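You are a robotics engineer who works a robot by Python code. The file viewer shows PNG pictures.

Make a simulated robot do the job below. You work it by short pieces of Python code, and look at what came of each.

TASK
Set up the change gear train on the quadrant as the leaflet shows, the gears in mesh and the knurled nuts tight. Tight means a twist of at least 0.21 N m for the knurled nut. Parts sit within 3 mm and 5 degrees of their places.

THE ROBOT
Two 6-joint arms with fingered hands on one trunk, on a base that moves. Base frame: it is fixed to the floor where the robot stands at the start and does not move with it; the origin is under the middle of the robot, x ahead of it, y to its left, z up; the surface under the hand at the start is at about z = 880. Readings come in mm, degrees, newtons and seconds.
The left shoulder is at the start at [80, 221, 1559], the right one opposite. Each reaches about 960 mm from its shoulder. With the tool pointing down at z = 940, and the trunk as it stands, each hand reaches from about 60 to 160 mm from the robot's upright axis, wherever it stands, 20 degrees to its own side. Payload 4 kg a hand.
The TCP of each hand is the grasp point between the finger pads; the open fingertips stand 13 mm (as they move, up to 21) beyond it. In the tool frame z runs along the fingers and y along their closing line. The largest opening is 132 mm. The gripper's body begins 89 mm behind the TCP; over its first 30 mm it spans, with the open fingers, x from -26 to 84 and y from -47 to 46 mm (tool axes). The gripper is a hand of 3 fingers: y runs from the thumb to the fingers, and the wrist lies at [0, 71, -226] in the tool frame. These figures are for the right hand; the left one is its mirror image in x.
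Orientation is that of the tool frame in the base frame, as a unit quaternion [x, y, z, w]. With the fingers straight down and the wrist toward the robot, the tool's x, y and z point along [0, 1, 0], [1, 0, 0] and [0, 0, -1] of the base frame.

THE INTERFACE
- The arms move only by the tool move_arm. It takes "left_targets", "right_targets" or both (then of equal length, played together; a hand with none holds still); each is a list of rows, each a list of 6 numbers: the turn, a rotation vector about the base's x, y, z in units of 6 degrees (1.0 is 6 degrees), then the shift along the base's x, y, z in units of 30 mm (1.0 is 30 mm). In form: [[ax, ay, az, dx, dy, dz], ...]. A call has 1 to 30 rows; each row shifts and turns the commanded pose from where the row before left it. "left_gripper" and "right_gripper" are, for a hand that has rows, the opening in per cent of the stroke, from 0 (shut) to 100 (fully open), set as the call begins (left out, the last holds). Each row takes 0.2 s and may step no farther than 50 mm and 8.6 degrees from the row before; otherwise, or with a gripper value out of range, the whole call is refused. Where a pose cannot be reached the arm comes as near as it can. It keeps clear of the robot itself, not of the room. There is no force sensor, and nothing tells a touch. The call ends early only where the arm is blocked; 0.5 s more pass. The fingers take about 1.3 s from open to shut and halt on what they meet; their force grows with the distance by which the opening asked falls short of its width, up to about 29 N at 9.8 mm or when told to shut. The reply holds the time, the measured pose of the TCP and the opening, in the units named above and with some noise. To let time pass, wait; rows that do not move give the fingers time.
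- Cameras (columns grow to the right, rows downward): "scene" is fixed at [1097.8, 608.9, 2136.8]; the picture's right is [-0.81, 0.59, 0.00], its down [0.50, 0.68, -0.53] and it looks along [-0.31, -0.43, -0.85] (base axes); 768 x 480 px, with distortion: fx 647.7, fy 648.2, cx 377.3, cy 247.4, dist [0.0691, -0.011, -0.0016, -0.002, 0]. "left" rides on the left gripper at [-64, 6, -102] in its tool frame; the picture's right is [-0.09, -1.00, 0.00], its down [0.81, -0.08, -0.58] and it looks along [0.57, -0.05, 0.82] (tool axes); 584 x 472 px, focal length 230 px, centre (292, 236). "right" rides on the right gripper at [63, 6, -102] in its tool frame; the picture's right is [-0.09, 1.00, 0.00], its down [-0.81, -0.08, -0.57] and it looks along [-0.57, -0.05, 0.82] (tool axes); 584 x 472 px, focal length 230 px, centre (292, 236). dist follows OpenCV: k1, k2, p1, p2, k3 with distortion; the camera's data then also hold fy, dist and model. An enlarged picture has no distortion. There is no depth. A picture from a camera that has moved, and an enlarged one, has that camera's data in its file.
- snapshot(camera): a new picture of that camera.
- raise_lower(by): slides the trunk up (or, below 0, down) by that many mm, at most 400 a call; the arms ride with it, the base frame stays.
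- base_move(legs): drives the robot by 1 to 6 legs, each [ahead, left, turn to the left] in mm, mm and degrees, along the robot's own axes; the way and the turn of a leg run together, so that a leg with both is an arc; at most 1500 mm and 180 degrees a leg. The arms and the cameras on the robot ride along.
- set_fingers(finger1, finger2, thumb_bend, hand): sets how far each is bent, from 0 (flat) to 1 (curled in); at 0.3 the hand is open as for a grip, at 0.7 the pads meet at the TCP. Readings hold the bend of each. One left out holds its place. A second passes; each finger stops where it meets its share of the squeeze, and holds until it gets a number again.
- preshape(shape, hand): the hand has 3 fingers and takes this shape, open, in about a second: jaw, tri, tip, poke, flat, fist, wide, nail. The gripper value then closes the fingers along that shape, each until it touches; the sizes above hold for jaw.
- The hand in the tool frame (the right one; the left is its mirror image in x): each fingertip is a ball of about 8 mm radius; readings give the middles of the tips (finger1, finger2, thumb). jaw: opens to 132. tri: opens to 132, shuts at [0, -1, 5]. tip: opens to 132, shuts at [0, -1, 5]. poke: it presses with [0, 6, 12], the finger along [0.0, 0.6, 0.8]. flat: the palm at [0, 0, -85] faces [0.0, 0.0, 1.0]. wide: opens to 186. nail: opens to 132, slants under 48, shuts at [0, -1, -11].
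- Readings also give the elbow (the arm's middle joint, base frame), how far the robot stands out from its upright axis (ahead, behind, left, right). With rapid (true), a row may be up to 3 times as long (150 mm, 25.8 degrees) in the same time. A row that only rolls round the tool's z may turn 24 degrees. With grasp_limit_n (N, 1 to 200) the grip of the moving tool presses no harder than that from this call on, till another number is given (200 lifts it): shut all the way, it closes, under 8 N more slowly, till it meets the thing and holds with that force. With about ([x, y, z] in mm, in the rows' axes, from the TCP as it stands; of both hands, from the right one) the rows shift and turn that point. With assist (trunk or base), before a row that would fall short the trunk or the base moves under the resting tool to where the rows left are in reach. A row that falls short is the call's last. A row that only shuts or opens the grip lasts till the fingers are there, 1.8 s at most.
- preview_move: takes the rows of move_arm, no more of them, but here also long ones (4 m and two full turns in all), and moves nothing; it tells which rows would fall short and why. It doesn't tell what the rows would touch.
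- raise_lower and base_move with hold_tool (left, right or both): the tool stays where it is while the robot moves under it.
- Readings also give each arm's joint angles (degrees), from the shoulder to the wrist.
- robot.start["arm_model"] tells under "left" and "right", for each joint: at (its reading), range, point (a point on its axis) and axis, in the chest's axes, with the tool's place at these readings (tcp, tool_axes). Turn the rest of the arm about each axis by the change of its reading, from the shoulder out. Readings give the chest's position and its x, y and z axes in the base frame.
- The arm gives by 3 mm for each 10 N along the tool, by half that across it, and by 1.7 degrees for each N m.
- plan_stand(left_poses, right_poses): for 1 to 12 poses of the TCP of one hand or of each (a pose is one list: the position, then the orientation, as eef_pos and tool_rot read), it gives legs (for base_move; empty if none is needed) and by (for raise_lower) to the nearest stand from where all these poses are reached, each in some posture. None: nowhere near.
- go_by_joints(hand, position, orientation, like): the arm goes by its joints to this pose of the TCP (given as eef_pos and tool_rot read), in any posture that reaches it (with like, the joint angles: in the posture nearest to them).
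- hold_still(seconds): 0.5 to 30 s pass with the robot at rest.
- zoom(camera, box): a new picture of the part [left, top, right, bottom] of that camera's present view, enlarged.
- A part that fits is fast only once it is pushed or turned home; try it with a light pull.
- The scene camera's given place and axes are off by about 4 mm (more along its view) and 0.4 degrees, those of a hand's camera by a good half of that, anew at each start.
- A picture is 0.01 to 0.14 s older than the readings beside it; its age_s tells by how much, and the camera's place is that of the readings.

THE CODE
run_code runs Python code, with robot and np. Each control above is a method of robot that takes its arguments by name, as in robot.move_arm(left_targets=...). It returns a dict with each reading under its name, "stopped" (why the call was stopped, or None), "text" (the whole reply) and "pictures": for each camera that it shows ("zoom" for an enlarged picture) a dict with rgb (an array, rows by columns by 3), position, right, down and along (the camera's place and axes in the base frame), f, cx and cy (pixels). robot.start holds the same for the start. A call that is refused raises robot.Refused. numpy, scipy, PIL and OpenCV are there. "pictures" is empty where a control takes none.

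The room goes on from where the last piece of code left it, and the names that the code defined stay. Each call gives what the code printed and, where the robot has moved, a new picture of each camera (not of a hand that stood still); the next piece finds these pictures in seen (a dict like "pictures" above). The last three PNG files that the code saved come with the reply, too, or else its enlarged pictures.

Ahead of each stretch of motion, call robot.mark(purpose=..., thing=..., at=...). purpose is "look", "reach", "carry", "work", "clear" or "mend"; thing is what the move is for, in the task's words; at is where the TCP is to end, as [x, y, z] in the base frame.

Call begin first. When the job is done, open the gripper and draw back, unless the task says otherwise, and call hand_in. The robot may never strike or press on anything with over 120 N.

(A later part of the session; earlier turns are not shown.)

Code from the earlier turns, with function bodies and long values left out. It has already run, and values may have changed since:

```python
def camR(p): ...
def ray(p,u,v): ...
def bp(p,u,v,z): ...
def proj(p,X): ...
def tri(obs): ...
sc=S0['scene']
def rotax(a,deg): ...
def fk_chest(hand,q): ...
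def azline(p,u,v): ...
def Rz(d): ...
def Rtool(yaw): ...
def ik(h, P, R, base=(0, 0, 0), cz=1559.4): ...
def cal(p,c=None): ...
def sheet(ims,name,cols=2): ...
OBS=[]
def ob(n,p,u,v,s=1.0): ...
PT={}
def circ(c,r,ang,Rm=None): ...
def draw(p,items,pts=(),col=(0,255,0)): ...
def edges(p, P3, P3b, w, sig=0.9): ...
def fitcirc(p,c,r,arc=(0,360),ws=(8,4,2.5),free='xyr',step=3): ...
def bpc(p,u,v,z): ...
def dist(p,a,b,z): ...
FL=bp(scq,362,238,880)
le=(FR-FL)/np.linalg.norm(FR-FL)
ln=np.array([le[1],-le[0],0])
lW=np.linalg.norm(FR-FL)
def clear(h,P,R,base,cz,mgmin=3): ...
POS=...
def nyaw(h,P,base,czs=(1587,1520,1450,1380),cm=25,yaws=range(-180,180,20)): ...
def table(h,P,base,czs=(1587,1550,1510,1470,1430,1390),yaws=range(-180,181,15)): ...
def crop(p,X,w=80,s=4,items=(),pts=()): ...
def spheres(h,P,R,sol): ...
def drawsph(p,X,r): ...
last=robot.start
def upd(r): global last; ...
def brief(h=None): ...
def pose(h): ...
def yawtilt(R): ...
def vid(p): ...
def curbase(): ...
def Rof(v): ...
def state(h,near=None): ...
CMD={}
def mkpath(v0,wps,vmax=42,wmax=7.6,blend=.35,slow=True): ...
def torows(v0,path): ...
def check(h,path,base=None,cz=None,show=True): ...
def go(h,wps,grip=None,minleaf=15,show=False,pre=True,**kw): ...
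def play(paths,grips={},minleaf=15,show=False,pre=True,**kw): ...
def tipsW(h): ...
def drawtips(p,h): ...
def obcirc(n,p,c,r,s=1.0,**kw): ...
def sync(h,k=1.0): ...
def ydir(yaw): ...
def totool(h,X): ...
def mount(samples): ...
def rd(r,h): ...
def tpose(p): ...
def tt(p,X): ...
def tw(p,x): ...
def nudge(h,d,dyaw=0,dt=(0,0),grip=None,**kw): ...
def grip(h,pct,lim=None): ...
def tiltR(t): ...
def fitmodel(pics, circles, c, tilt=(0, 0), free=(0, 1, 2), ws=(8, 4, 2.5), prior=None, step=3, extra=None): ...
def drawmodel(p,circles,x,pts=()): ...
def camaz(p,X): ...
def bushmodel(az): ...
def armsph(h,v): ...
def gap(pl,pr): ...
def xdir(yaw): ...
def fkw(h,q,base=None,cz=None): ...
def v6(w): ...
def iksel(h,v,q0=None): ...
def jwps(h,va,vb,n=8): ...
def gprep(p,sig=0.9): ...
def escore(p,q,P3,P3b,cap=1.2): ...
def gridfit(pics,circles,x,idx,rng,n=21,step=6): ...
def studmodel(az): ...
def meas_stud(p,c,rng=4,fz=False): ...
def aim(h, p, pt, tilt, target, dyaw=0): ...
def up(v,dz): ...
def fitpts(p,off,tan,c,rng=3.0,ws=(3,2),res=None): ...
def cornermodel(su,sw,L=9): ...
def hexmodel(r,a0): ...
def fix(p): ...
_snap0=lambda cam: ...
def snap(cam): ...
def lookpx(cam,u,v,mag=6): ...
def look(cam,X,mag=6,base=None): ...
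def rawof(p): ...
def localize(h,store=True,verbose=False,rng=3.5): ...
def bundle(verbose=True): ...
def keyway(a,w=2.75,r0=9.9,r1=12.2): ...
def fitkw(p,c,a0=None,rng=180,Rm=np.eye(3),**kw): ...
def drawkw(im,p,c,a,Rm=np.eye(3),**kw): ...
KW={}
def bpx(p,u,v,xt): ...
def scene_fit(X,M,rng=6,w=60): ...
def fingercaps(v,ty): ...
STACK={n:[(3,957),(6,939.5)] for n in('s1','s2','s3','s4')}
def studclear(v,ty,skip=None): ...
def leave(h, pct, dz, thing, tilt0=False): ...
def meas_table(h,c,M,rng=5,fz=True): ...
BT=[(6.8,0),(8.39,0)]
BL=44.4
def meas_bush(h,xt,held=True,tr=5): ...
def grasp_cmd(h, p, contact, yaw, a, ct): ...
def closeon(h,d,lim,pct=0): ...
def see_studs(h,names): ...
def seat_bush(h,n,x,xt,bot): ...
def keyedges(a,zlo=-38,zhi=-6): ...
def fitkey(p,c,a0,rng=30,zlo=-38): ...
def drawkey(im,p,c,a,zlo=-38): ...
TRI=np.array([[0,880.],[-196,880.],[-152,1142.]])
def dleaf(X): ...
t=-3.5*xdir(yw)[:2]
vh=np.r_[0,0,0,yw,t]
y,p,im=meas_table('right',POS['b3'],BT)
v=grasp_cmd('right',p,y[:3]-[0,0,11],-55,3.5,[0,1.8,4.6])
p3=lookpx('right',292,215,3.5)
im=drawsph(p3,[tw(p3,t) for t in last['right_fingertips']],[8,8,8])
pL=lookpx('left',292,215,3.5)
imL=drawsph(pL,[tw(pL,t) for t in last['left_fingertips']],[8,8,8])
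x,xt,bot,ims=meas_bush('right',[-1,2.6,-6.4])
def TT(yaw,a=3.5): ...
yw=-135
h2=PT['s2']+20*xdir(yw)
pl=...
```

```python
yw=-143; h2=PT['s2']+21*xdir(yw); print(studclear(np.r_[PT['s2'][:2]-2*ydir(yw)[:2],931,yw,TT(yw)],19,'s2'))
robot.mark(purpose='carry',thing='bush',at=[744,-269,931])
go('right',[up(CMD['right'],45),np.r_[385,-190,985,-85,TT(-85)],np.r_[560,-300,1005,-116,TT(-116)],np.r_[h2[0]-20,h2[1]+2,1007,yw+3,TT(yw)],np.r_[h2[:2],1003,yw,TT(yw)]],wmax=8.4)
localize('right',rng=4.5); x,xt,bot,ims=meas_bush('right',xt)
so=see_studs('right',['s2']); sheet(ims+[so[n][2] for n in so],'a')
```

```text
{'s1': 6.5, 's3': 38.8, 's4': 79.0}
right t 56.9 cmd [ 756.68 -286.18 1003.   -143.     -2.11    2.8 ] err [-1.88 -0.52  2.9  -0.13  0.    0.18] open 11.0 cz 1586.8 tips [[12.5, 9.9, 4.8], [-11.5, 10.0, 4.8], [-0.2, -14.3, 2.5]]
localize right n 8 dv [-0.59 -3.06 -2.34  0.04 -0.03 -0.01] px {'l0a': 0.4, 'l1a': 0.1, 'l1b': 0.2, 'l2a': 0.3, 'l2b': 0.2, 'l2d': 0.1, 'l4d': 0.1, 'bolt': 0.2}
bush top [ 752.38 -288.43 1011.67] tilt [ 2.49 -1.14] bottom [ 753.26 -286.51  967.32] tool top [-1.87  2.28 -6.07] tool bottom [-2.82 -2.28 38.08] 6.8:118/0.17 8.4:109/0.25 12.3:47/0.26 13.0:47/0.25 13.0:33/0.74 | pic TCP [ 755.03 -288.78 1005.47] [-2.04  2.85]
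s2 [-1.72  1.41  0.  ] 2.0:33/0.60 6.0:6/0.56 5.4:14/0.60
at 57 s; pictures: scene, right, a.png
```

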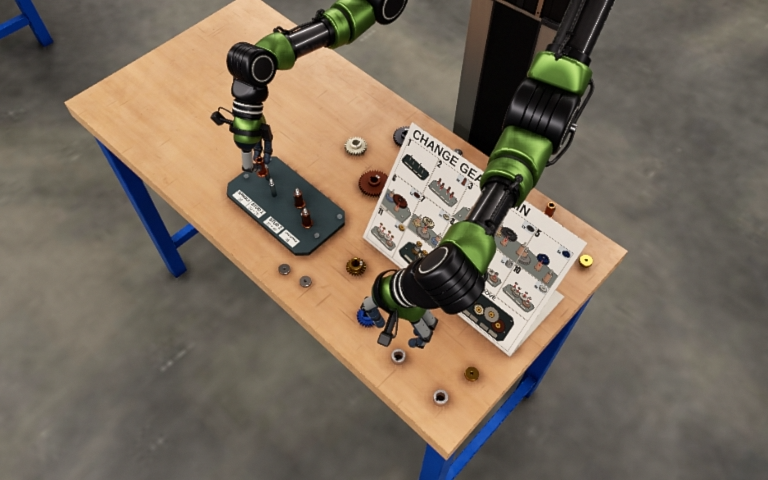

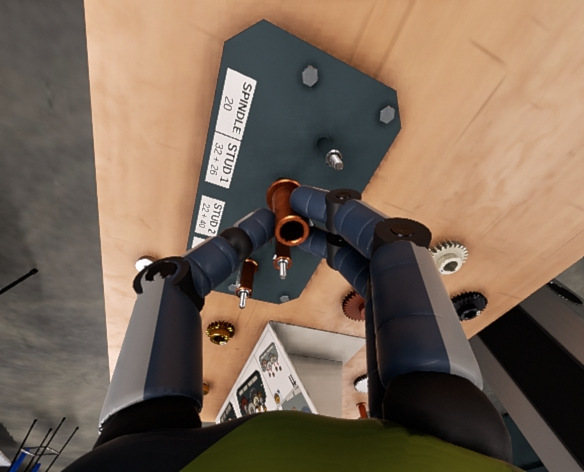

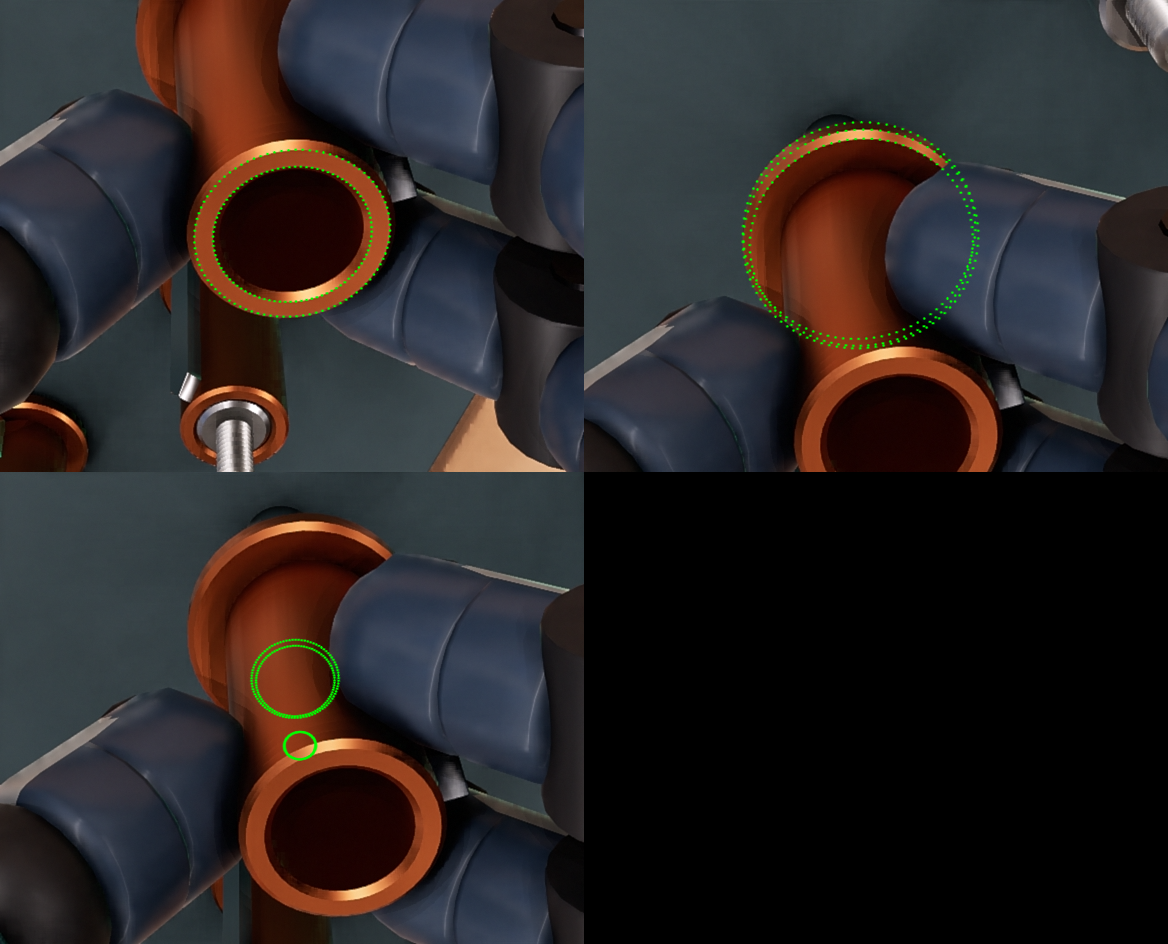

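```python
def ob_tips(h,names):
    b=snap(h)
    for n in names:
        p=look(h,PT[n],base=b); o=fitcirc(p,PT[n],2,ws=(5,3),free='xy'); print(n,o[0]-PT[n],o[2:])
        if o[3]>80 and o[2]<.4 and np.linalg.norm(o[0]-PT[n])<.8: ob(n,rawof(p),*proj(cal(p),o[0]),1.0)
ob_tips('right',['s1','s3','s4']); ob('w3',rawof(sc),457.3,152.6,3) if False else None
pw=lookpx('scene',457,153); sheet([crop(pw,POS['w3'],w=50,s=4)],'b')
V=bundle(); print([(k[0],v.round(1).tolist()) for k,v in V.items() if k[0]=='right'])
x,xt,bot,ims=meas_bush('right',xt)
v=aim('right',snap('right'),bot,x[3:],[*PT['s2'][:2],943]); print(v)
go('right',[up(v,19),v],vmax=14,blend=.25)
localize('right'); x,xt,bot,ims=meas_bush('right',xt); print('off',bot-PT['s2']); sheet(ims,'a')
```

```text
s1 [-0.12  0.05  0.  ] (0.5700991465988754, 108)
s3 [-0.    0.01  0.  ] (0.2886687146457092, 98)
s4 [0.03 0.03 0.  ] (0.25445146027882243, 117)
{'scene': array([ 1.66,  0.31,  7.8 , -0.12,  0.23,  0.13]), 'left': array([-2.82, -0.06, -0.5 , -0.08, -0.05, -0.01]), 'right': array([ 2.12, -0.53, -1.9 ,  0.03,  0.1 , -0.01])}
{'b0_old': [655.4, 131.1, 924.1], 'b1': [637.8, 263.8, 925.3], 'b3': [353.0, -76.9, 900.0], 'bolt': [697.9, -366.7, 897.6], 'bolt2': [727.2, -114.2, 897.6], 'bolt3': [656.3, -126.5, 897.6], 'bolt4': [768.9, -354.3, 897.6], 'corner': [794.4, 432.8, 879.8], 'g36': [530.9, -162.6, 900.8], 'l2a': [783.4, -222.4, 894.7], 'n1': [659.4, 201.5, 895.7], 'n2': [659.4, 342.2, 895.8], 'pc1': [677.7, -365.2, 894.5], 'pc2': [703.1, -382.9, 894.5], 's1': [730.1, -319.4, 957.2], 's2': [743.8, -268.9, 957.2], 's3': [710.9, -211.6, 957.2], 's4': [726.1, -155.4, 957.2], 'sp1': [755.2, 225.8, 899.7], 'sp2': [741.1, 342.8, 899.7], 'w1': [830.8, -89.4, 888.5], 'w2': [810.5, -35.9, 888.5], 'w3': [308.6, -115.9, 889.6]}
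rms 0.31410682435937604 worst [('sp1', 'scene', np.float64(1.2)), ('corner', 'left', np.float64(1.0)), ('g36', 'scene', np.float64(1.0)), ('s1', 'scene', np.float64(1.0))]
spacing [52.27, 66.16, 58.15]
[('right', [0.1, -0.2, 0.0, 0.0, 0.0, -0.0]), ('right', [0.0, 0.2, 0.0, -0.0, 0.0, -0.0]), ('right', [0.4, 0.3, 0.1, -0.0, 0.0, -0.0]), ('right', [-0.3, -1.5, -1.2, 0.1, -0.0, -0.0]), ('right', [0.2, 0.5, 0.6, -0.1, 0.0, 0.0])]
bush top [ 751.99 -287.73 1011.61] tilt [ 2.43 -1.16] bottom [ 752.89 -285.84  967.26] tool top [-0.8   2.07 -6.12] tool bottom [-1.74 -2.51 38.04] 6.8:119/0.20 8.4:107/0.23 12.3:48/0.28 13.0:49/0.22 13.0:34/0.78 | pic TCP [ 753.82 -287.35 1005.38] [-2.09  2.83]
[ 748.39 -267.67  978.74 -143.04   -4.54    3.96]
right t 58.2 cmd [ 748.39 -267.67  978.74 -143.04   -4.54    3.96] err [-2.19  0.07  2.26 -0.14 -0.03 -0.01] open 11.0 cz 1587.1 tips [[12.5, 9.9, 4.8], [-11.5, 10.0, 4.8], [-0.2, -14.3, 2.5]]
localize right n 9 dv [ 0.43 -1.42 -1.22  0.04 -0.    0.03] px {'l0a': 0.4, 'l1a': 0.2, 'l1b': 0.1, 'l2a': 0.2, 'l2b': 0.3, 'l2c': 0.3, 'l2d': 0.2, 'l4d': 0.3, 'bolt': 0.1}
bush top [ 745.88 -269.23  987.87] tilt [0.   0.07] bottom [ 745.83 -269.23  943.47] tool top [-0.8   2.05 -6.13] tool bottom [-1.74 -2.51 38.02] 6.8:119/0.22 8.4:111/0.24 12.3:46/0.26 13.0:49/0.24 13.0:35/0.25 | pic TCP [ 747.56 -269.13  981.58] [-4.51  4.06]
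off [  2.    -0.28 -13.7 ]
at 58 s; pictures: scene, right, b.png, a.png
```

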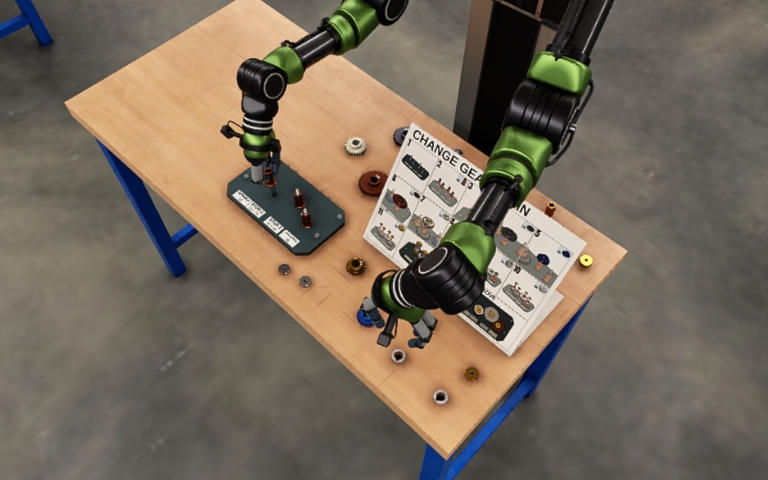

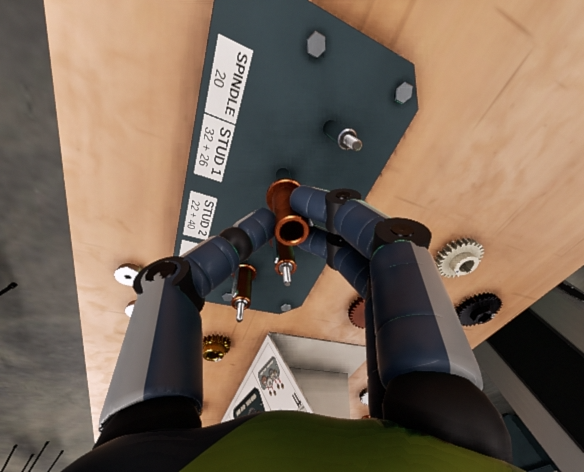

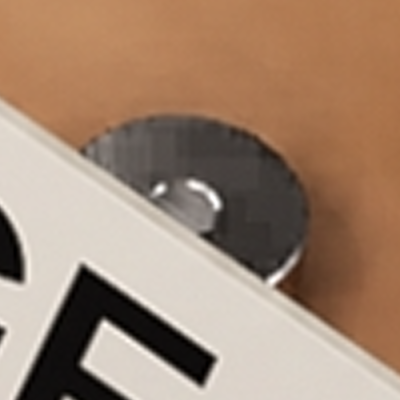

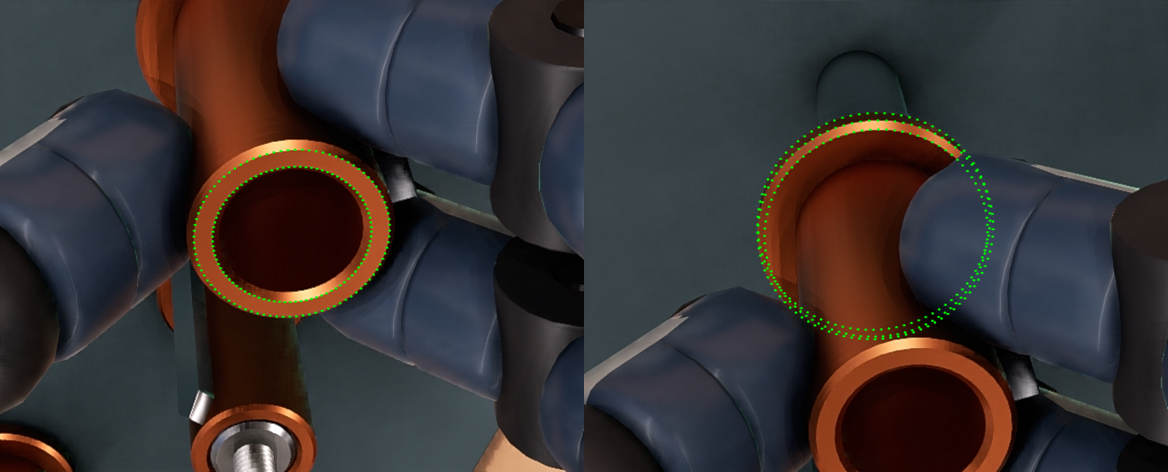

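```python
OBS[:]=[o for o in OBS if o[0]!='b3']; PT.pop('b3')
x,xt,bot,ims=seat_bush('right','s2',x,xt,bot); sheet(ims,'a')
STACK['s2'].append((11.7,939))
```

```text
right t 59.5 cmd [ 746.34 -267.38  966.24 -143.04   -4.54    3.89] err [-2.04  0.18  0.86 -0.14 -0.02  0.06] open 11.0 cz 1587.1 tips [[12.5, 9.9, 4.8], [-11.5, 10.0, 4.8], [-0.2, -14.3, 2.5]]
localize right n 8 dv [ 0.72 -2.52 -1.81  0.03  0.03 -0.01] px {'l0a': 0.1, 'l1a': 0.1, 'l1b': 0.1, 'l2a': 0.1, 'l2b': 0.2, 'l2d': 0.1, 'l4d': 0.2, 'bolt': 0.1}
bush top [ 742.91 -269.17  974.48] tilt [ 0.26 -1.03] bottom [ 743.7  -268.97  930.09] tool top [-0.9   2.19 -6.06] tool bottom [-1.52 -3.08 38.02] 6.8:119/0.20 8.4:109/0.20 12.3:46/0.31 13.0:49/0.21 13.0:35/0.39 | pic TCP [ 744.78 -269.06  968.25] [-4.47  3.95]
off [ -0.12  -0.02 -27.08] slip [-0.11  0.14  0.07]
right t 61.0 cmd [ 747.05 -267.21  930.64 -143.04   -4.54    3.89] err [-3.05 -0.09  2.26 -0.14 -0.02  0.06] open 11.0 cz 1587.1 tips [[11.5, 8.9, 4.9], [-11.4, 9.6, 3.6], [0.3, -15.2, 3.8]]
localize right n 5 dv [ 0.19 -0.67 -0.6   0.02 -0.02  0.03] px {'l0a': 0.2, 'l1a': 0.1, 'l1b': 0.1, 'l2a': 0.0, 'l2b': 0.2}
bush top [ 743.73 -268.73  939.96] tilt [-0.39  0.15] bottom [ 743.61 -269.04  895.56] tool top [-0.96  1.36 -6.15] tool bottom [-1.72 -2.93 38.03] 6.8:98/0.20 8.4:112/0.22 12.3:49/0.24 13.0:49/0.22 13.0:30/0.53 | pic TCP [ 744.96 -269.17  933.72] [-4.5   4.01]
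off [ -0.21  -0.09 -61.61] plate 894.4843295719787
at 61 s; pictures: scene, right, a.png
```

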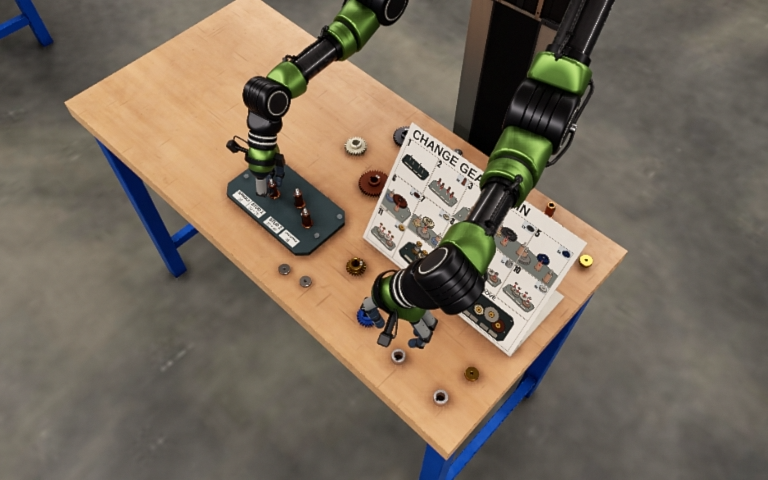

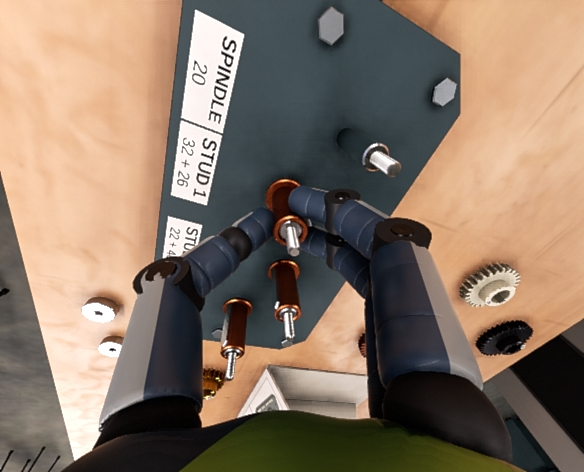

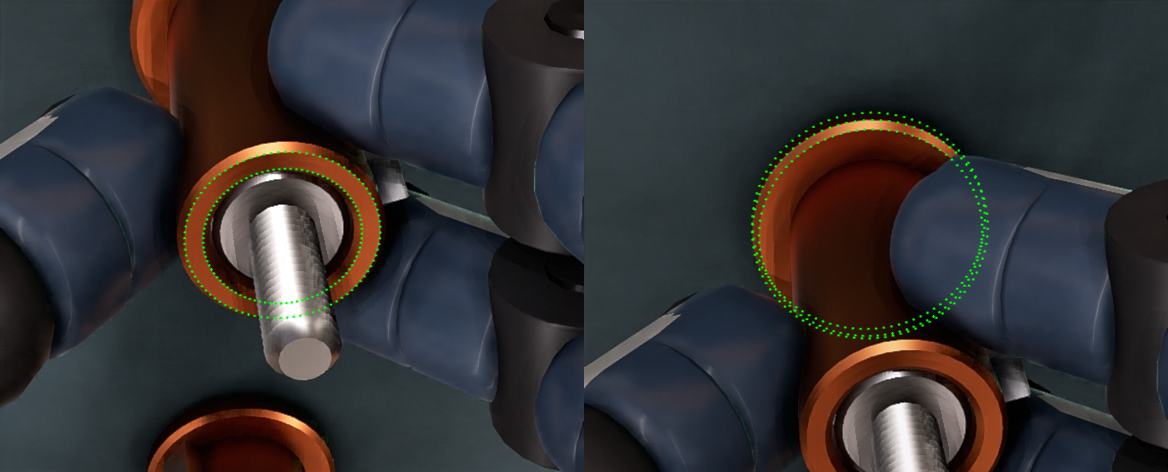

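```python
y,im,pp=scene_fit([259,149,924.4],[(6.25,-.6),(9,-.6)]); POS['b2']=y[:3]; a,qq=fitkey(pp,y[:3],144,40,-25); print(a,qq); sheet([drawkey(im,pp,y[:3],a,-25)],'a')
def feas(h,P,yaws,dzs=(0,),a=3.5,base=None,cz=None):
    b,c=curbase(); base=base or b; cz=cz or c
    for dz in dzs:
        s=''
        for yw in yaws:
            v=np.r_[np.array(P,float)+[0,0,dz],yw,TT(yw,a)]; S=ik(h,v[:3],Rof(v),base,cz)
            if not S: s+=' %d:--'%yw; continue
            q=max(S,key=lambda s:s[1]); X,r=spheres(h,v[:3],Rof(v),q); s+=' %d:m%d/l%d'%(yw,q[1],(dleaf(X)-r).min())
        print('z%+d'%dz,s)
feas('right',POS['b2']-[0,0,5],range(0,75,10),(0,35,60))
feas('right',[*PT['s1'][:2],931],range(-175,-140,5),(0,70))
feas('right',[*PT['s1'][:2],918],range(-70,-30,5),(0,45,70))
feas('right',POS['g20']+[0,0,3],range(-135,-100,5),(0,40,70))
```

```text
scene [260.17 150.84 924.4 ] 6.2:99/0.93 9.0:92/0.60
119.0 1.8670014248068931
z+0  0:m34/l61 10:m29/l61 20:m25/l61 30:m22/l64 40:m20/l68 50:m19/l73 60:m17/l80 70:--
z+35  0:m28/l69 10:m23/l68 20:m19/l69 30:m15/l71 40:m11/l75 50:m9/l80 60:m7/l87 70:m5/l95
z+60  0:m24/l78 10:m19/l78 20:m14/l78 30:m10/l81 40:m7/l84 50:m3/l89 60:m1/l96 70:m0/l103
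z+0  -175:m-5/l218 -170:m-3/l221 -165:m3/l225 -160:m11/l228 -155:m17/l231 -150:m24/l233 -145:m30/l235
z+70  -175:m-5/l226 -170:m-4/l229 -165:m2/l231 -160:m8/l233 -155:m14/l235 -150:m20/l236 -145:m26/l238
z+0  -70:m19/l218 -65:m16/l217 -60:m14/l218 -55:m12/l218 -50:m10/l219 -45:m8/l220 -40:m7/l222 -35:m5/l224
z+45  -70:m12/l226 -65:m10/l225 -60:m7/l225 -55:m5/l225 -50:m3/l226 -45:m1/l227 -40:m0/l228 -35:m-2/l230
z+70  -70:m9/l231 -65:m6/l230 -60:m4/l230 -55:m1/l230 -50:m0/l230 -45:m-2/l231 -40:m-4/l233 -35:m-6/l233
z+0  -135:m-3/l41 -130:m5/l42 -125:m13/l43 -120:m21/l44 -115:m28/l45 -110:m35/l47 -105:m42/l48
z+40  -135:m-3/l56 -130:m3/l59 -125:m10/l63 -120:m17/l64 -115:m24/l65 -110:m31/l67 -105:m37/l68
z+70  -135:m-4/l65 -130:m2/l68 -125:m9/l71 -120:m16/l74 -115:m22/l76 -110:m28/l79 -105:m34/l81
at 61 s; pictures: a.png
```

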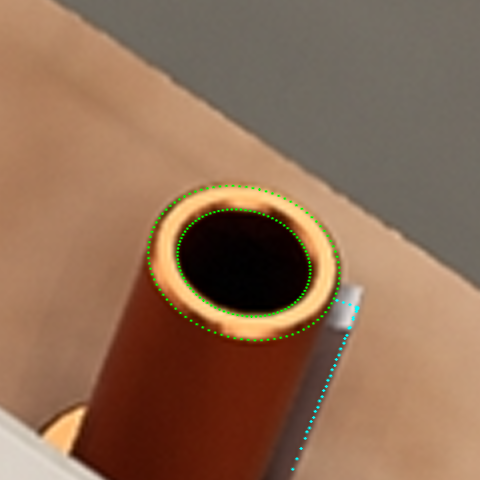

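```python
leave('right',17,54,'bush')
yw=33; vh=np.r_[0,0,0,yw,TT(yw)]; vh[:3]=POS['b2']-[0,0,11]-Rof(vh)@[-1,1.8,4.6]+[2,1,-2.5]
pl=mkpath(CMD['right'],[np.r_[560,-280,985,-125,0,0],np.r_[375,-180,970,-85,0,0],np.r_[310,-30,960,-40,0,0],np.r_[272,110,958,12,TT(yw)],up(vh,33)],wmax=8.4); check('right',pl); print(gap([CMD['left']],pl))
print(robot.preview_move(right_targets=torows(CMD['right'],pl))['text'])
```

```text
right t 62.8 cmd [ 747.05 -267.21  984.64 -143.04   -4.54    3.89] err [-1.85 -0.39 -0.34 -0.14 -0.02  0.06] open 24.0 cz 1587.1 tips [[12.0, 19.4, 6.1], [-11.5, 18.8, 4.8], [0.5, -20.0, 3.2]]
[ 725. -269.  985. -141.   -4.    3.] ([5.0, 2.0, 94.0, 17.0, -66.0, 149.0], 'margin 23 leaf 209')
[ 684. -272.  985. -137.   -3.    3.] ([5.0, -4.0, 101.0, 20.0, -67.0, 144.0], 'margin 28 leaf 198')
[ 643. -274.  985. -133.   -2.    2.] ([5.0, -11.0, 107.0, 23.0, -67.0, 139.0], 'margin 33 leaf 179')
[ 602. -276.  985. -129.   -1.    1.] ([6.0, -17.0, 113.0, 27.0, -67.0, 134.0], 'margin 34 leaf 163')
[ 561. -271.  984. -123.   -0.    0.] ([5.0, -23.0, 116.0, 30.0, -67.0, 129.0], 'margin 31 leaf 143')
[ 522. -258.  982. -117.   -0.    0.] ([1.0, -27.0, 119.0, 32.0, -66.0, 125.0], 'margin 28 leaf 120')
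[ 485. -240.  979. -109.    0.    0.] ([-6.0, -31.0, 121.0, 33.0, -65.0, 122.0], 'margin 26 leaf 92')
[ 449. -220.  976. -101.    0.    0.] ([-14.0, -34.0, 122.0, 33.0, -63.0, 122.0], 'margin 25 leaf 69')
[ 414. -199.  973.  -93.    0.    0.] ([-25.0, -35.0, 122.0, 32.0, -61.0, 124.0], 'margin 25 leaf 66')
[ 386. -176.  970.  -85.    0.    0.] ([-36.0, -34.0, 121.0, 31.0, -59.0, 126.0], 'margin 26 leaf 69')
[ 365. -151.  968.  -77.    0.    0.] ([-44.0, -32.0, 119.0, 31.0, -60.0, 127.0], 'margin 28 leaf 48')
[ 351. -125.  966.  -68.    0.    0.] ([-49.0, -28.0, 117.0, 32.0, -63.0, 125.0], 'margin 30 leaf 41')
[339. -97. 964. -60.   0.   0.] ([-53.0, -23.0, 114.0, 33.0, -66.0, 122.0], 'margin 33 leaf 49')
[327. -70. 963. -52.   0.  -0.] ([-57.0, -19.0, 110.0, 35.0, -70.0, 118.0], 'margin 37 leaf 58')
[317. -44. 961. -44.   0.  -0.] ([-59.0, -14.0, 106.0, 36.0, -74.0, 114.0], 'margin 41 leaf 65')
[308. -19. 960. -36.   0.  -0.] ([-61.0, -10.0, 102.0, 37.0, -77.0, 109.0], 'margin 38 leaf 62')
[301.   4. 960. -27.   0.  -1.] ([-63.0, -5.0, 98.0, 38.0, -81.0, 103.0], 'margin 34 leaf 60')
[295.  26. 959. -19.   1.  -1.] ([-65.0, -1.0, 93.0, 39.0, -85.0, 98.0], 'margin 30 leaf 59')
[289.  48. 959. -11.   1.  -2.] ([-66.0, 4.0, 88.0, 39.0, -89.0, 92.0], 'margin 26 leaf 58')
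[283.  70. 959.  -3.   1.  -2.] ([-68.0, 9.0, 82.0, 38.0, -92.0, 86.0], 'margin 23 leaf 59')
[277.  92. 958.   5.   2.  -3.] ([-69.0, 13.0, 76.0, 37.0, -95.0, 80.0], 'margin 20 leaf 62')
[271. 113. 957.  14.   2.  -3.] ([-70.0, 18.0, 68.0, 36.0, -97.0, 73.0], 'margin 18 leaf 64')
[266. 130. 953.  22.   2.  -3.] ([-71.0, 23.0, 60.0, 34.0, -99.0, 66.0], 'margin 16 leaf 66')
[262. 146. 950.  30.   2.  -3.] ([-73.0, 29.0, 51.0, 31.0, -100.0, 58.0], 'margin 15 leaf 69')
[260. 152. 948.  33.   2.  -3.] ([-73.0, 31.0, 47.0, 30.0, -100.0, 55.0], 'margin 15 leaf 71')
[388, 390, 393, 396, 399, 387, 368, 349, 329, 308, 284, 259, 232, 205, 180, 157, 135, 116, 99, 85, 75, 73, 76, 83, 86]
every row is in reach
right fingertips at the last pose, as now bent (base frame): [[266.0, 171.0, 945.0], [279.0, 151.0, 946.0], [240.0, 140.0, 945.0]]
at 63 s; pictures: scene, right
```

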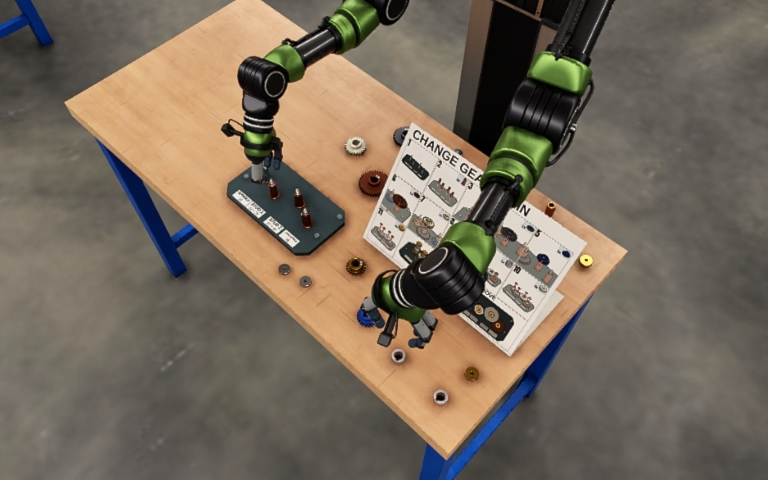

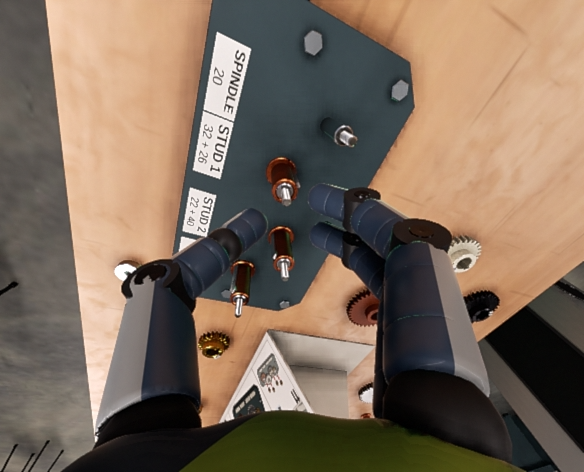

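```python
robot.mark(purpose='reach',thing='bush',at=[260,151,918])
play({'right':pl},{'right':32})
y,p,im=meas_table('right',POS['b2'],BT); a,qq=fitkey(p,y[:3],122,30,-20); print(a,qq); sheet([drawkey(im,p,y[:3],a,-20)],'a')
```

```text
right t 68.4 cmd [259.88 151.54 948.38  33.     1.91  -2.94] err [-2.98 -1.44  1.42  0.13  0.16  0.25] open 41.9 cz 1586.5 tips [[12.0, 29.4, 6.6], [-11.5, 28.8, 4.6], [-0.1, -29.5, 4.5]]
part [261.29 150.96 924.52] 6.8:112/0.20 8.4:102/0.41 tool [-2.12  2.8  25.81] picTCP [256.49 150.34 950.11]
128.5 7.640468410164538
at 68 s; pictures: scene, right, a.png
```

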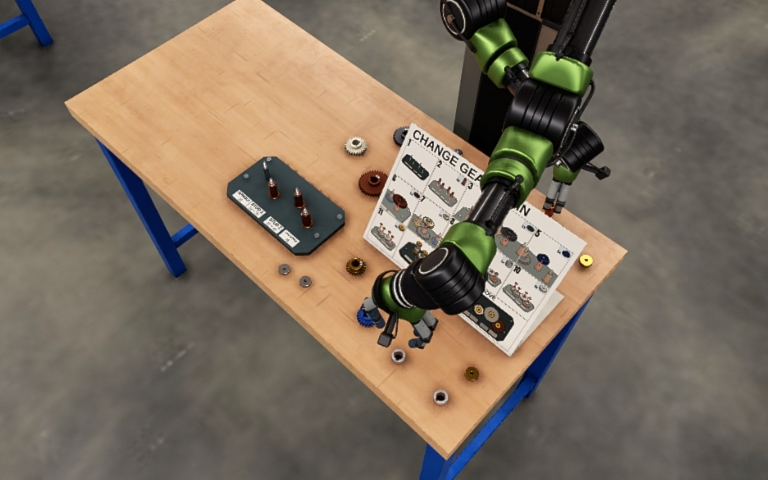

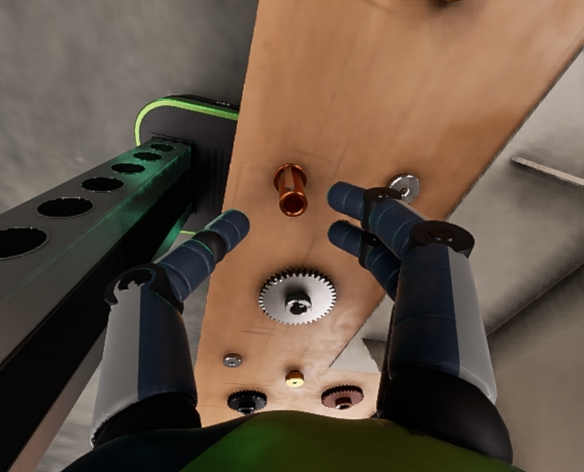

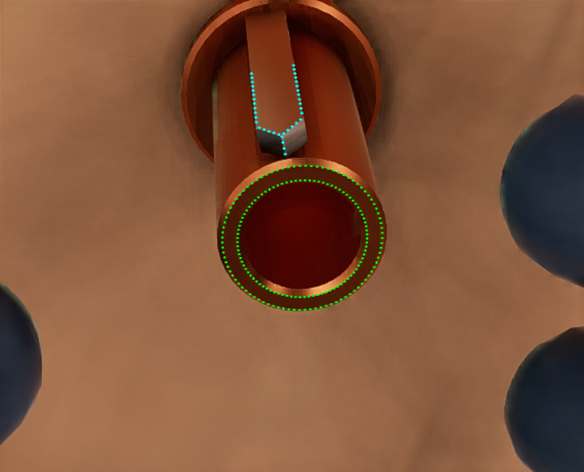

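```python
pw=look('right',POS['w4']); PW4=pw
v=grasp_cmd('right',p,y[:3]-[0,0,11],34,4.0,[-1,1.5,4.6]); print(v)
go('right',[up(v,14),v],vmax=20)
x,xt,bot,ims=meas_bush('right',[-1,2.3,-6.4],held=False)
ct=xt+(tt(snap('right'),bot)-xt)*11/BL; d=ct-[-1,1.5,4.6]; print('contact',ct)
if np.linalg.norm(d[:2])>1.0: nudge('right',Rof(CMD['right'])@[d[0],d[1],0]*[1,1,0])
grip('right',0,12)
x,xt,bot,ims=meas_bush('right',[-1,2.3,-6.4]); sheet(ims+[pw],'a',3)
yw=-159; h1=PT['s1']-20*xdir(yw)
pl=mkpath(CMD['right'],[up(CMD['right'],42),np.r_[305,-20,968,-40,TT(-40)],np.r_[375,-180,975,-88,TT(-88)],np.r_[560,-300,1000,-132,TT(-132)],np.r_[h1[0]-25,h1[1],1005,yw+4,TT(yw)],np.r_[h1[:2],1002,yw,TT(yw,4.5)]],wmax=8.4); o=check('right',pl,show=False); print([(round(m),round(c)) for v,q,m,c in o]); print(gap([CMD['left']],pl))
print(studclear(np.r_[PT['s1'][:2]-2*ydir(yw)[:2],931,yw,TT(yw,5)],19,'s1'))
```

```text
[262.61 151.98 916.27  34.     2.24  -3.32]
right t 70.0 cmd [262.61 151.98 916.27  34.     2.24  -3.32] err [-1.81 -1.08  1.03  0.31  0.05  0.29] open 41.9 cz 1586.5 tips [[12.0, 29.4, 6.6], [-11.5, 28.8, 4.6], [-0.1, -29.5, 4.5]]
bush top [261.69 151.64 924.49] tilt [-0.05 -0.12] bottom [261.78 151.61 880.09] tool top [-1.44  0.19 -6.99] tool bottom [-1.63 -2.74 37.32] 6.8:96/0.33 8.4:111/0.35 12.3:70/0.27 13.0:70/0.23 13.0:40/0.49 | pic TCP [261.1  153.   917.51] [ 2.28 -3.13]
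contact [-1.49 -0.53  3.99]
right t 70.8 cmd [261.2  150.45 916.27  34.     2.24  -3.32] err [-3.1  -0.75  0.43  0.31  0.05  0.29] open 41.9 cz 1586.5 tips [[12.0, 29.4, 6.6], [-11.5, 28.8, 4.6], [-0.1, -29.5, 4.5]]
grip t 72.5 7.3 [[12.3, 10.4, 5.9], [-12.4, 15.3, 5.4], [0.1, -10.9, 4.6]] None
bush top [262.97 151.97 924.81] tilt [-1.62  0.62] bottom [262.49 150.71 880.43] tool top [-1.98  4.88 -6.95] tool bottom [-2.81  0.84 37.26] 6.8:104/0.21 8.4:110/0.27 12.3:49/0.27 13.0:49/0.22 13.0:31/0.55 | pic TCP [258.21 151.13 917.55] [ 2.22 -3.09]
[(17, 70), (13, 72), (14, 68), (16, 65), (19, 64), (22, 65), (26, 66), (30, 69), (33, 73), (37, 76), (40, 72), (36, 62), (32, 52), (29, 43), (27, 46), (25, 66), (24, 66), (23, 70), (24, 94), (24, 126), (26, 156), (29, 179), (24, 198), (16, 220), (9, 223), (6, 224)]
[92, 73, 68, 69, 73, 82, 93, 108, 124, 143, 165, 190, 216, 242, 267, 291, 313, 334, 355, 376, 396, 395, 393, 391, 389, 389]
{'s2': 19.4, 's3': 82.2, 's4': 131.6}
at 73 s; pictures: scene, right, a.png
```

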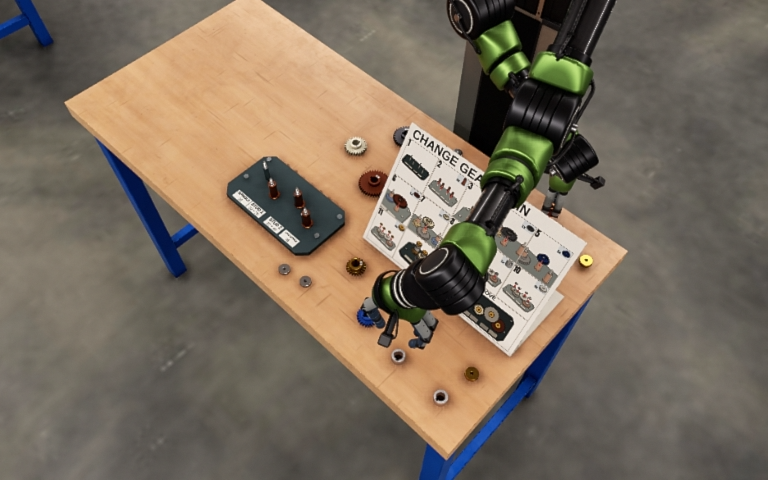

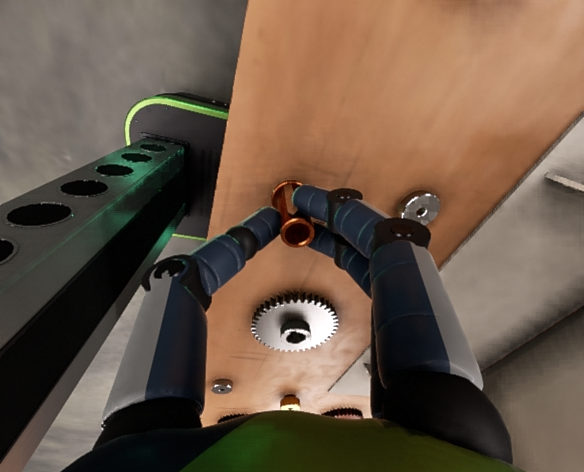

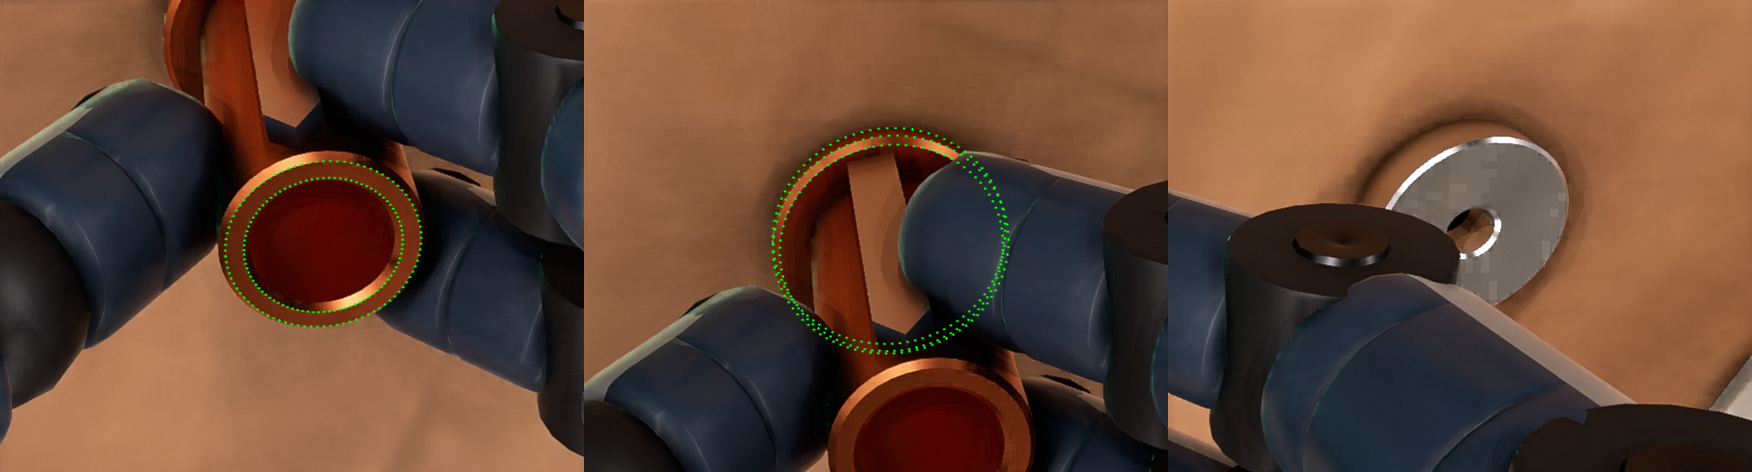

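```python
robot.mark(purpose='carry',thing='bush',at=[730,-319,931])
play({'right':pl})
localize('right',rng=4.5); x,xt,bot,ims=meas_bush('right',xt)
so=see_studs('right',['s1']); sheet(ims+[so[n][2] for n in so],'a',3)
```

```text
right t 78.5 cmd [ 722.98 -300.72 1002.   -159.     -1.61    4.2 ] err [-2.78 -2.98  4.9   0.03 -0.14 -0.08] open 7.6 cz 1586.9 tips [[12.6, 10.0, 5.8], [-12.0, 13.6, 4.7], [0.1, -10.9, 4.6]]
localize right n 6 dv [-0.11 -0.35 -0.71  0.03 -0.01 -0.01] px {'l0a': 0.4, 'l1a': 0.2, 'l1b': 0.1, 'l2a': 0.1, 'l2b': 0.3, 'bolt3': 0.0}
bush top [ 716.09 -303.95 1015.57] tilt [1.2  1.37] bottom [ 715.03 -303.02  971.2 ] tool top [-1.67  4.35 -7.04] tool bottom [-3.02  1.47 37.24] 6.8:115/0.22 8.4:104/0.32 12.3:47/0.29 13.0:46/0.22 13.0:35/0.29 | pic TCP [ 720.22 -304.17 1008.21] [-1.76  4.23]
s1 [0.11 0.12 0.  ] 2.0:120/0.27 6.0:87/0.72 5.4:60/0.53
at 79 s; pictures: scene, right, a.png
```

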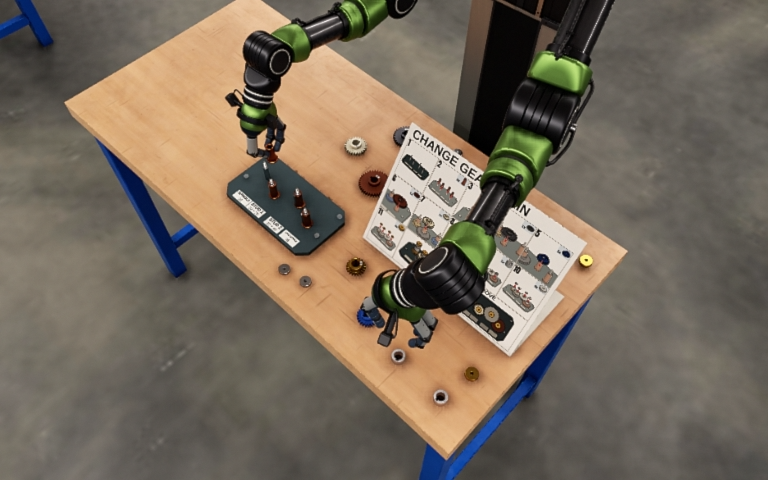

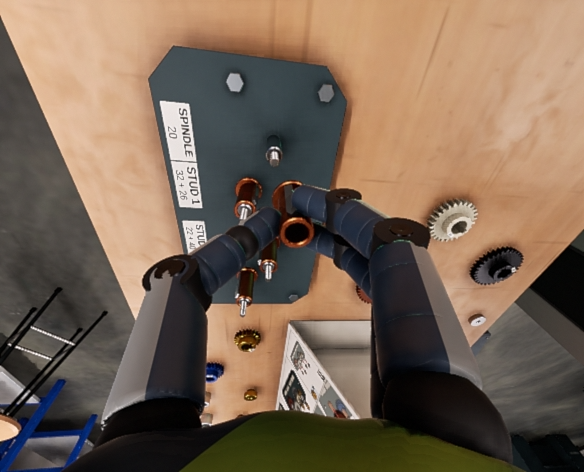

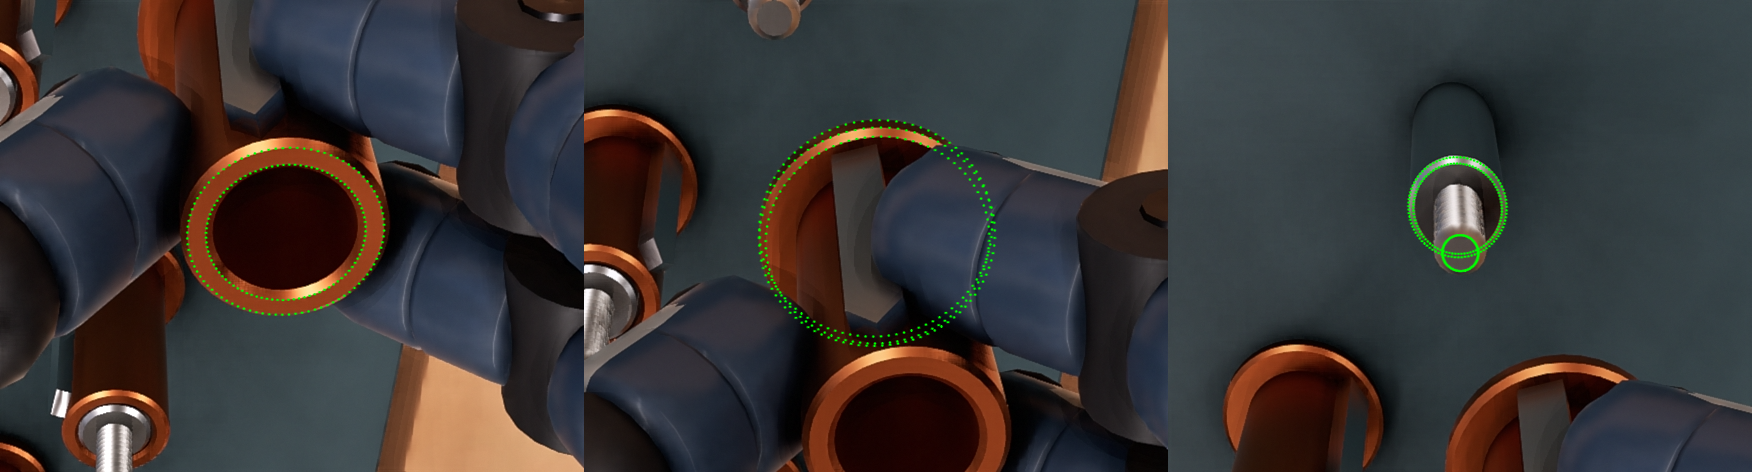

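```python
def resync(h):
    P,R=tpose(snap(h)); CMD[h][:3]=P
ob('s1',rawof(so['s1'][1]),*proj(cal(so['s1'][1]),so['s1'][0][:3]),1.0)
resync('right')
v=aim('right',snap('right'),bot,x[3:],[*PT['s1'][:2],943.5]); print(v); check('right',[v,up(v,-48)])
go('right',[up(v,19),v],vmax=14,blend=.25)
localize('right'); x,xt,bot,ims=meas_bush('right',xt); print('off',bot-PT['s1'])
x,xt,bot,ims=seat_bush('right','s1',x,xt,bot); sheet(ims,'a')
STACK['s1'].append((11.7,939))
```

```text
[ 734.45 -319.77  980.64 -159.06   -2.81    2.83]
[ 734. -320.  981. -159.   -3.    3.] ([10.0, 1.0, 95.0, 9.0, -61.0, 162.0], 'margin 10 leaf 230')
[ 734. -320.  933. -159.   -3.    3.] ([10.0, 2.0, 86.0, 10.0, -53.0, 161.0], 'margin 11 leaf 226')
right t 80.2 cmd [ 734.45 -319.77  980.64 -159.06   -2.81    2.83] err [-0.05  2.07 -3.34  0.09 -0.17 -0.09] open 7.6 cz 1586.9 tips [[12.6, 10.0, 5.8], [-11.7, 13.9, 3.8], [0.1, -10.9, 4.6]]
localize right n 3 dv [-0.18 -0.46 -1.25  0.02 -0.01 -0.02] px {'l0a': 0.3, 'l1b': 0.1, 'l4a': 0.2}
bush top [ 730.46 -318.25  984.54] tilt [ 0.35 -0.11] bottom [ 730.55 -317.99  940.14] tool top [-1.62  4.5  -7.07] tool bottom [-3.2   1.44 37.2 ] 6.8:117/0.24 8.4:107/0.26 12.3:46/0.37 13.0:48/0.25 13.0:33/0.49 | pic TCP [ 734.89 -318.53  977.25] [-2.97  2.85]
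off [  0.4    1.41 -17.03]
right t 81.9 cmd [ 734.12 -320.95  968.14 -159.07   -3.16    2.95] err [-0.72  2.25 -4.44  0.19  0.11 -0.3 ] open 7.6 cz 1586.6 tips [[12.6, 10.0, 5.8], [-11.7, 13.9, 3.8], [0.1, -10.9, 4.6]]
localize right n 4 dv [-0.57 -1.98 -1.33  0.06  0.01 -0.06] px {'l0a': 0.8, 'l1a': 31.8, 'l1b': 0.2, 'l4a': 0.2}
bush top [ 728.83 -318.64  971.89] tilt [-0.87 -1.56] bottom [ 730.04 -319.31  927.51] tool top [-1.94  4.64 -6.99] tool bottom [-2.29  0.94 37.26] 6.8:115/0.21 8.4:113/0.25 12.3:44/0.43 13.0:49/0.21 13.0:33/0.32 | pic TCP [ 733.52 -319.16  964.69] [-3.    2.74]
off [ -0.1    0.08 -29.66] slip [-0.31  0.14  0.08]
right t 83.6 cmd [ 735.13 -321.53  935.11 -159.07   -3.16    2.95] err [-1.63  2.53 -5.91  0.19  0.11 -0.3 ] open 8.0 cz 1586.3 tips [[12.6, 10.0, 5.8], [-11.7, 13.9, 3.8], [0.1, -10.9, 4.6]]
localize right n 3 dv [-0.14 -0.25 -1.7   0.02  0.02 -0.03] px {'l0a': 0.4, 'bolt': 0.2, 'bolt4': 0.6}
bush top [ 730.25 -319.81  938.7 ] tilt [0.22 0.08] bottom [ 730.18 -319.64  894.3 ] tool top [-1.89  4.2  -7.32] tool bottom [-3.39  1.42 36.97] 6.8:110/0.23 8.4:107/0.24 12.3:46/0.47 13.0:48/0.25 13.0:33/0.52 | pic TCP [ 734.49 -320.44  931.19] [-2.88  2.74]
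off [  0.04  -0.24 -62.87] plate 894.4843295719787
at 84 s; pictures: scene, right, a.png
```

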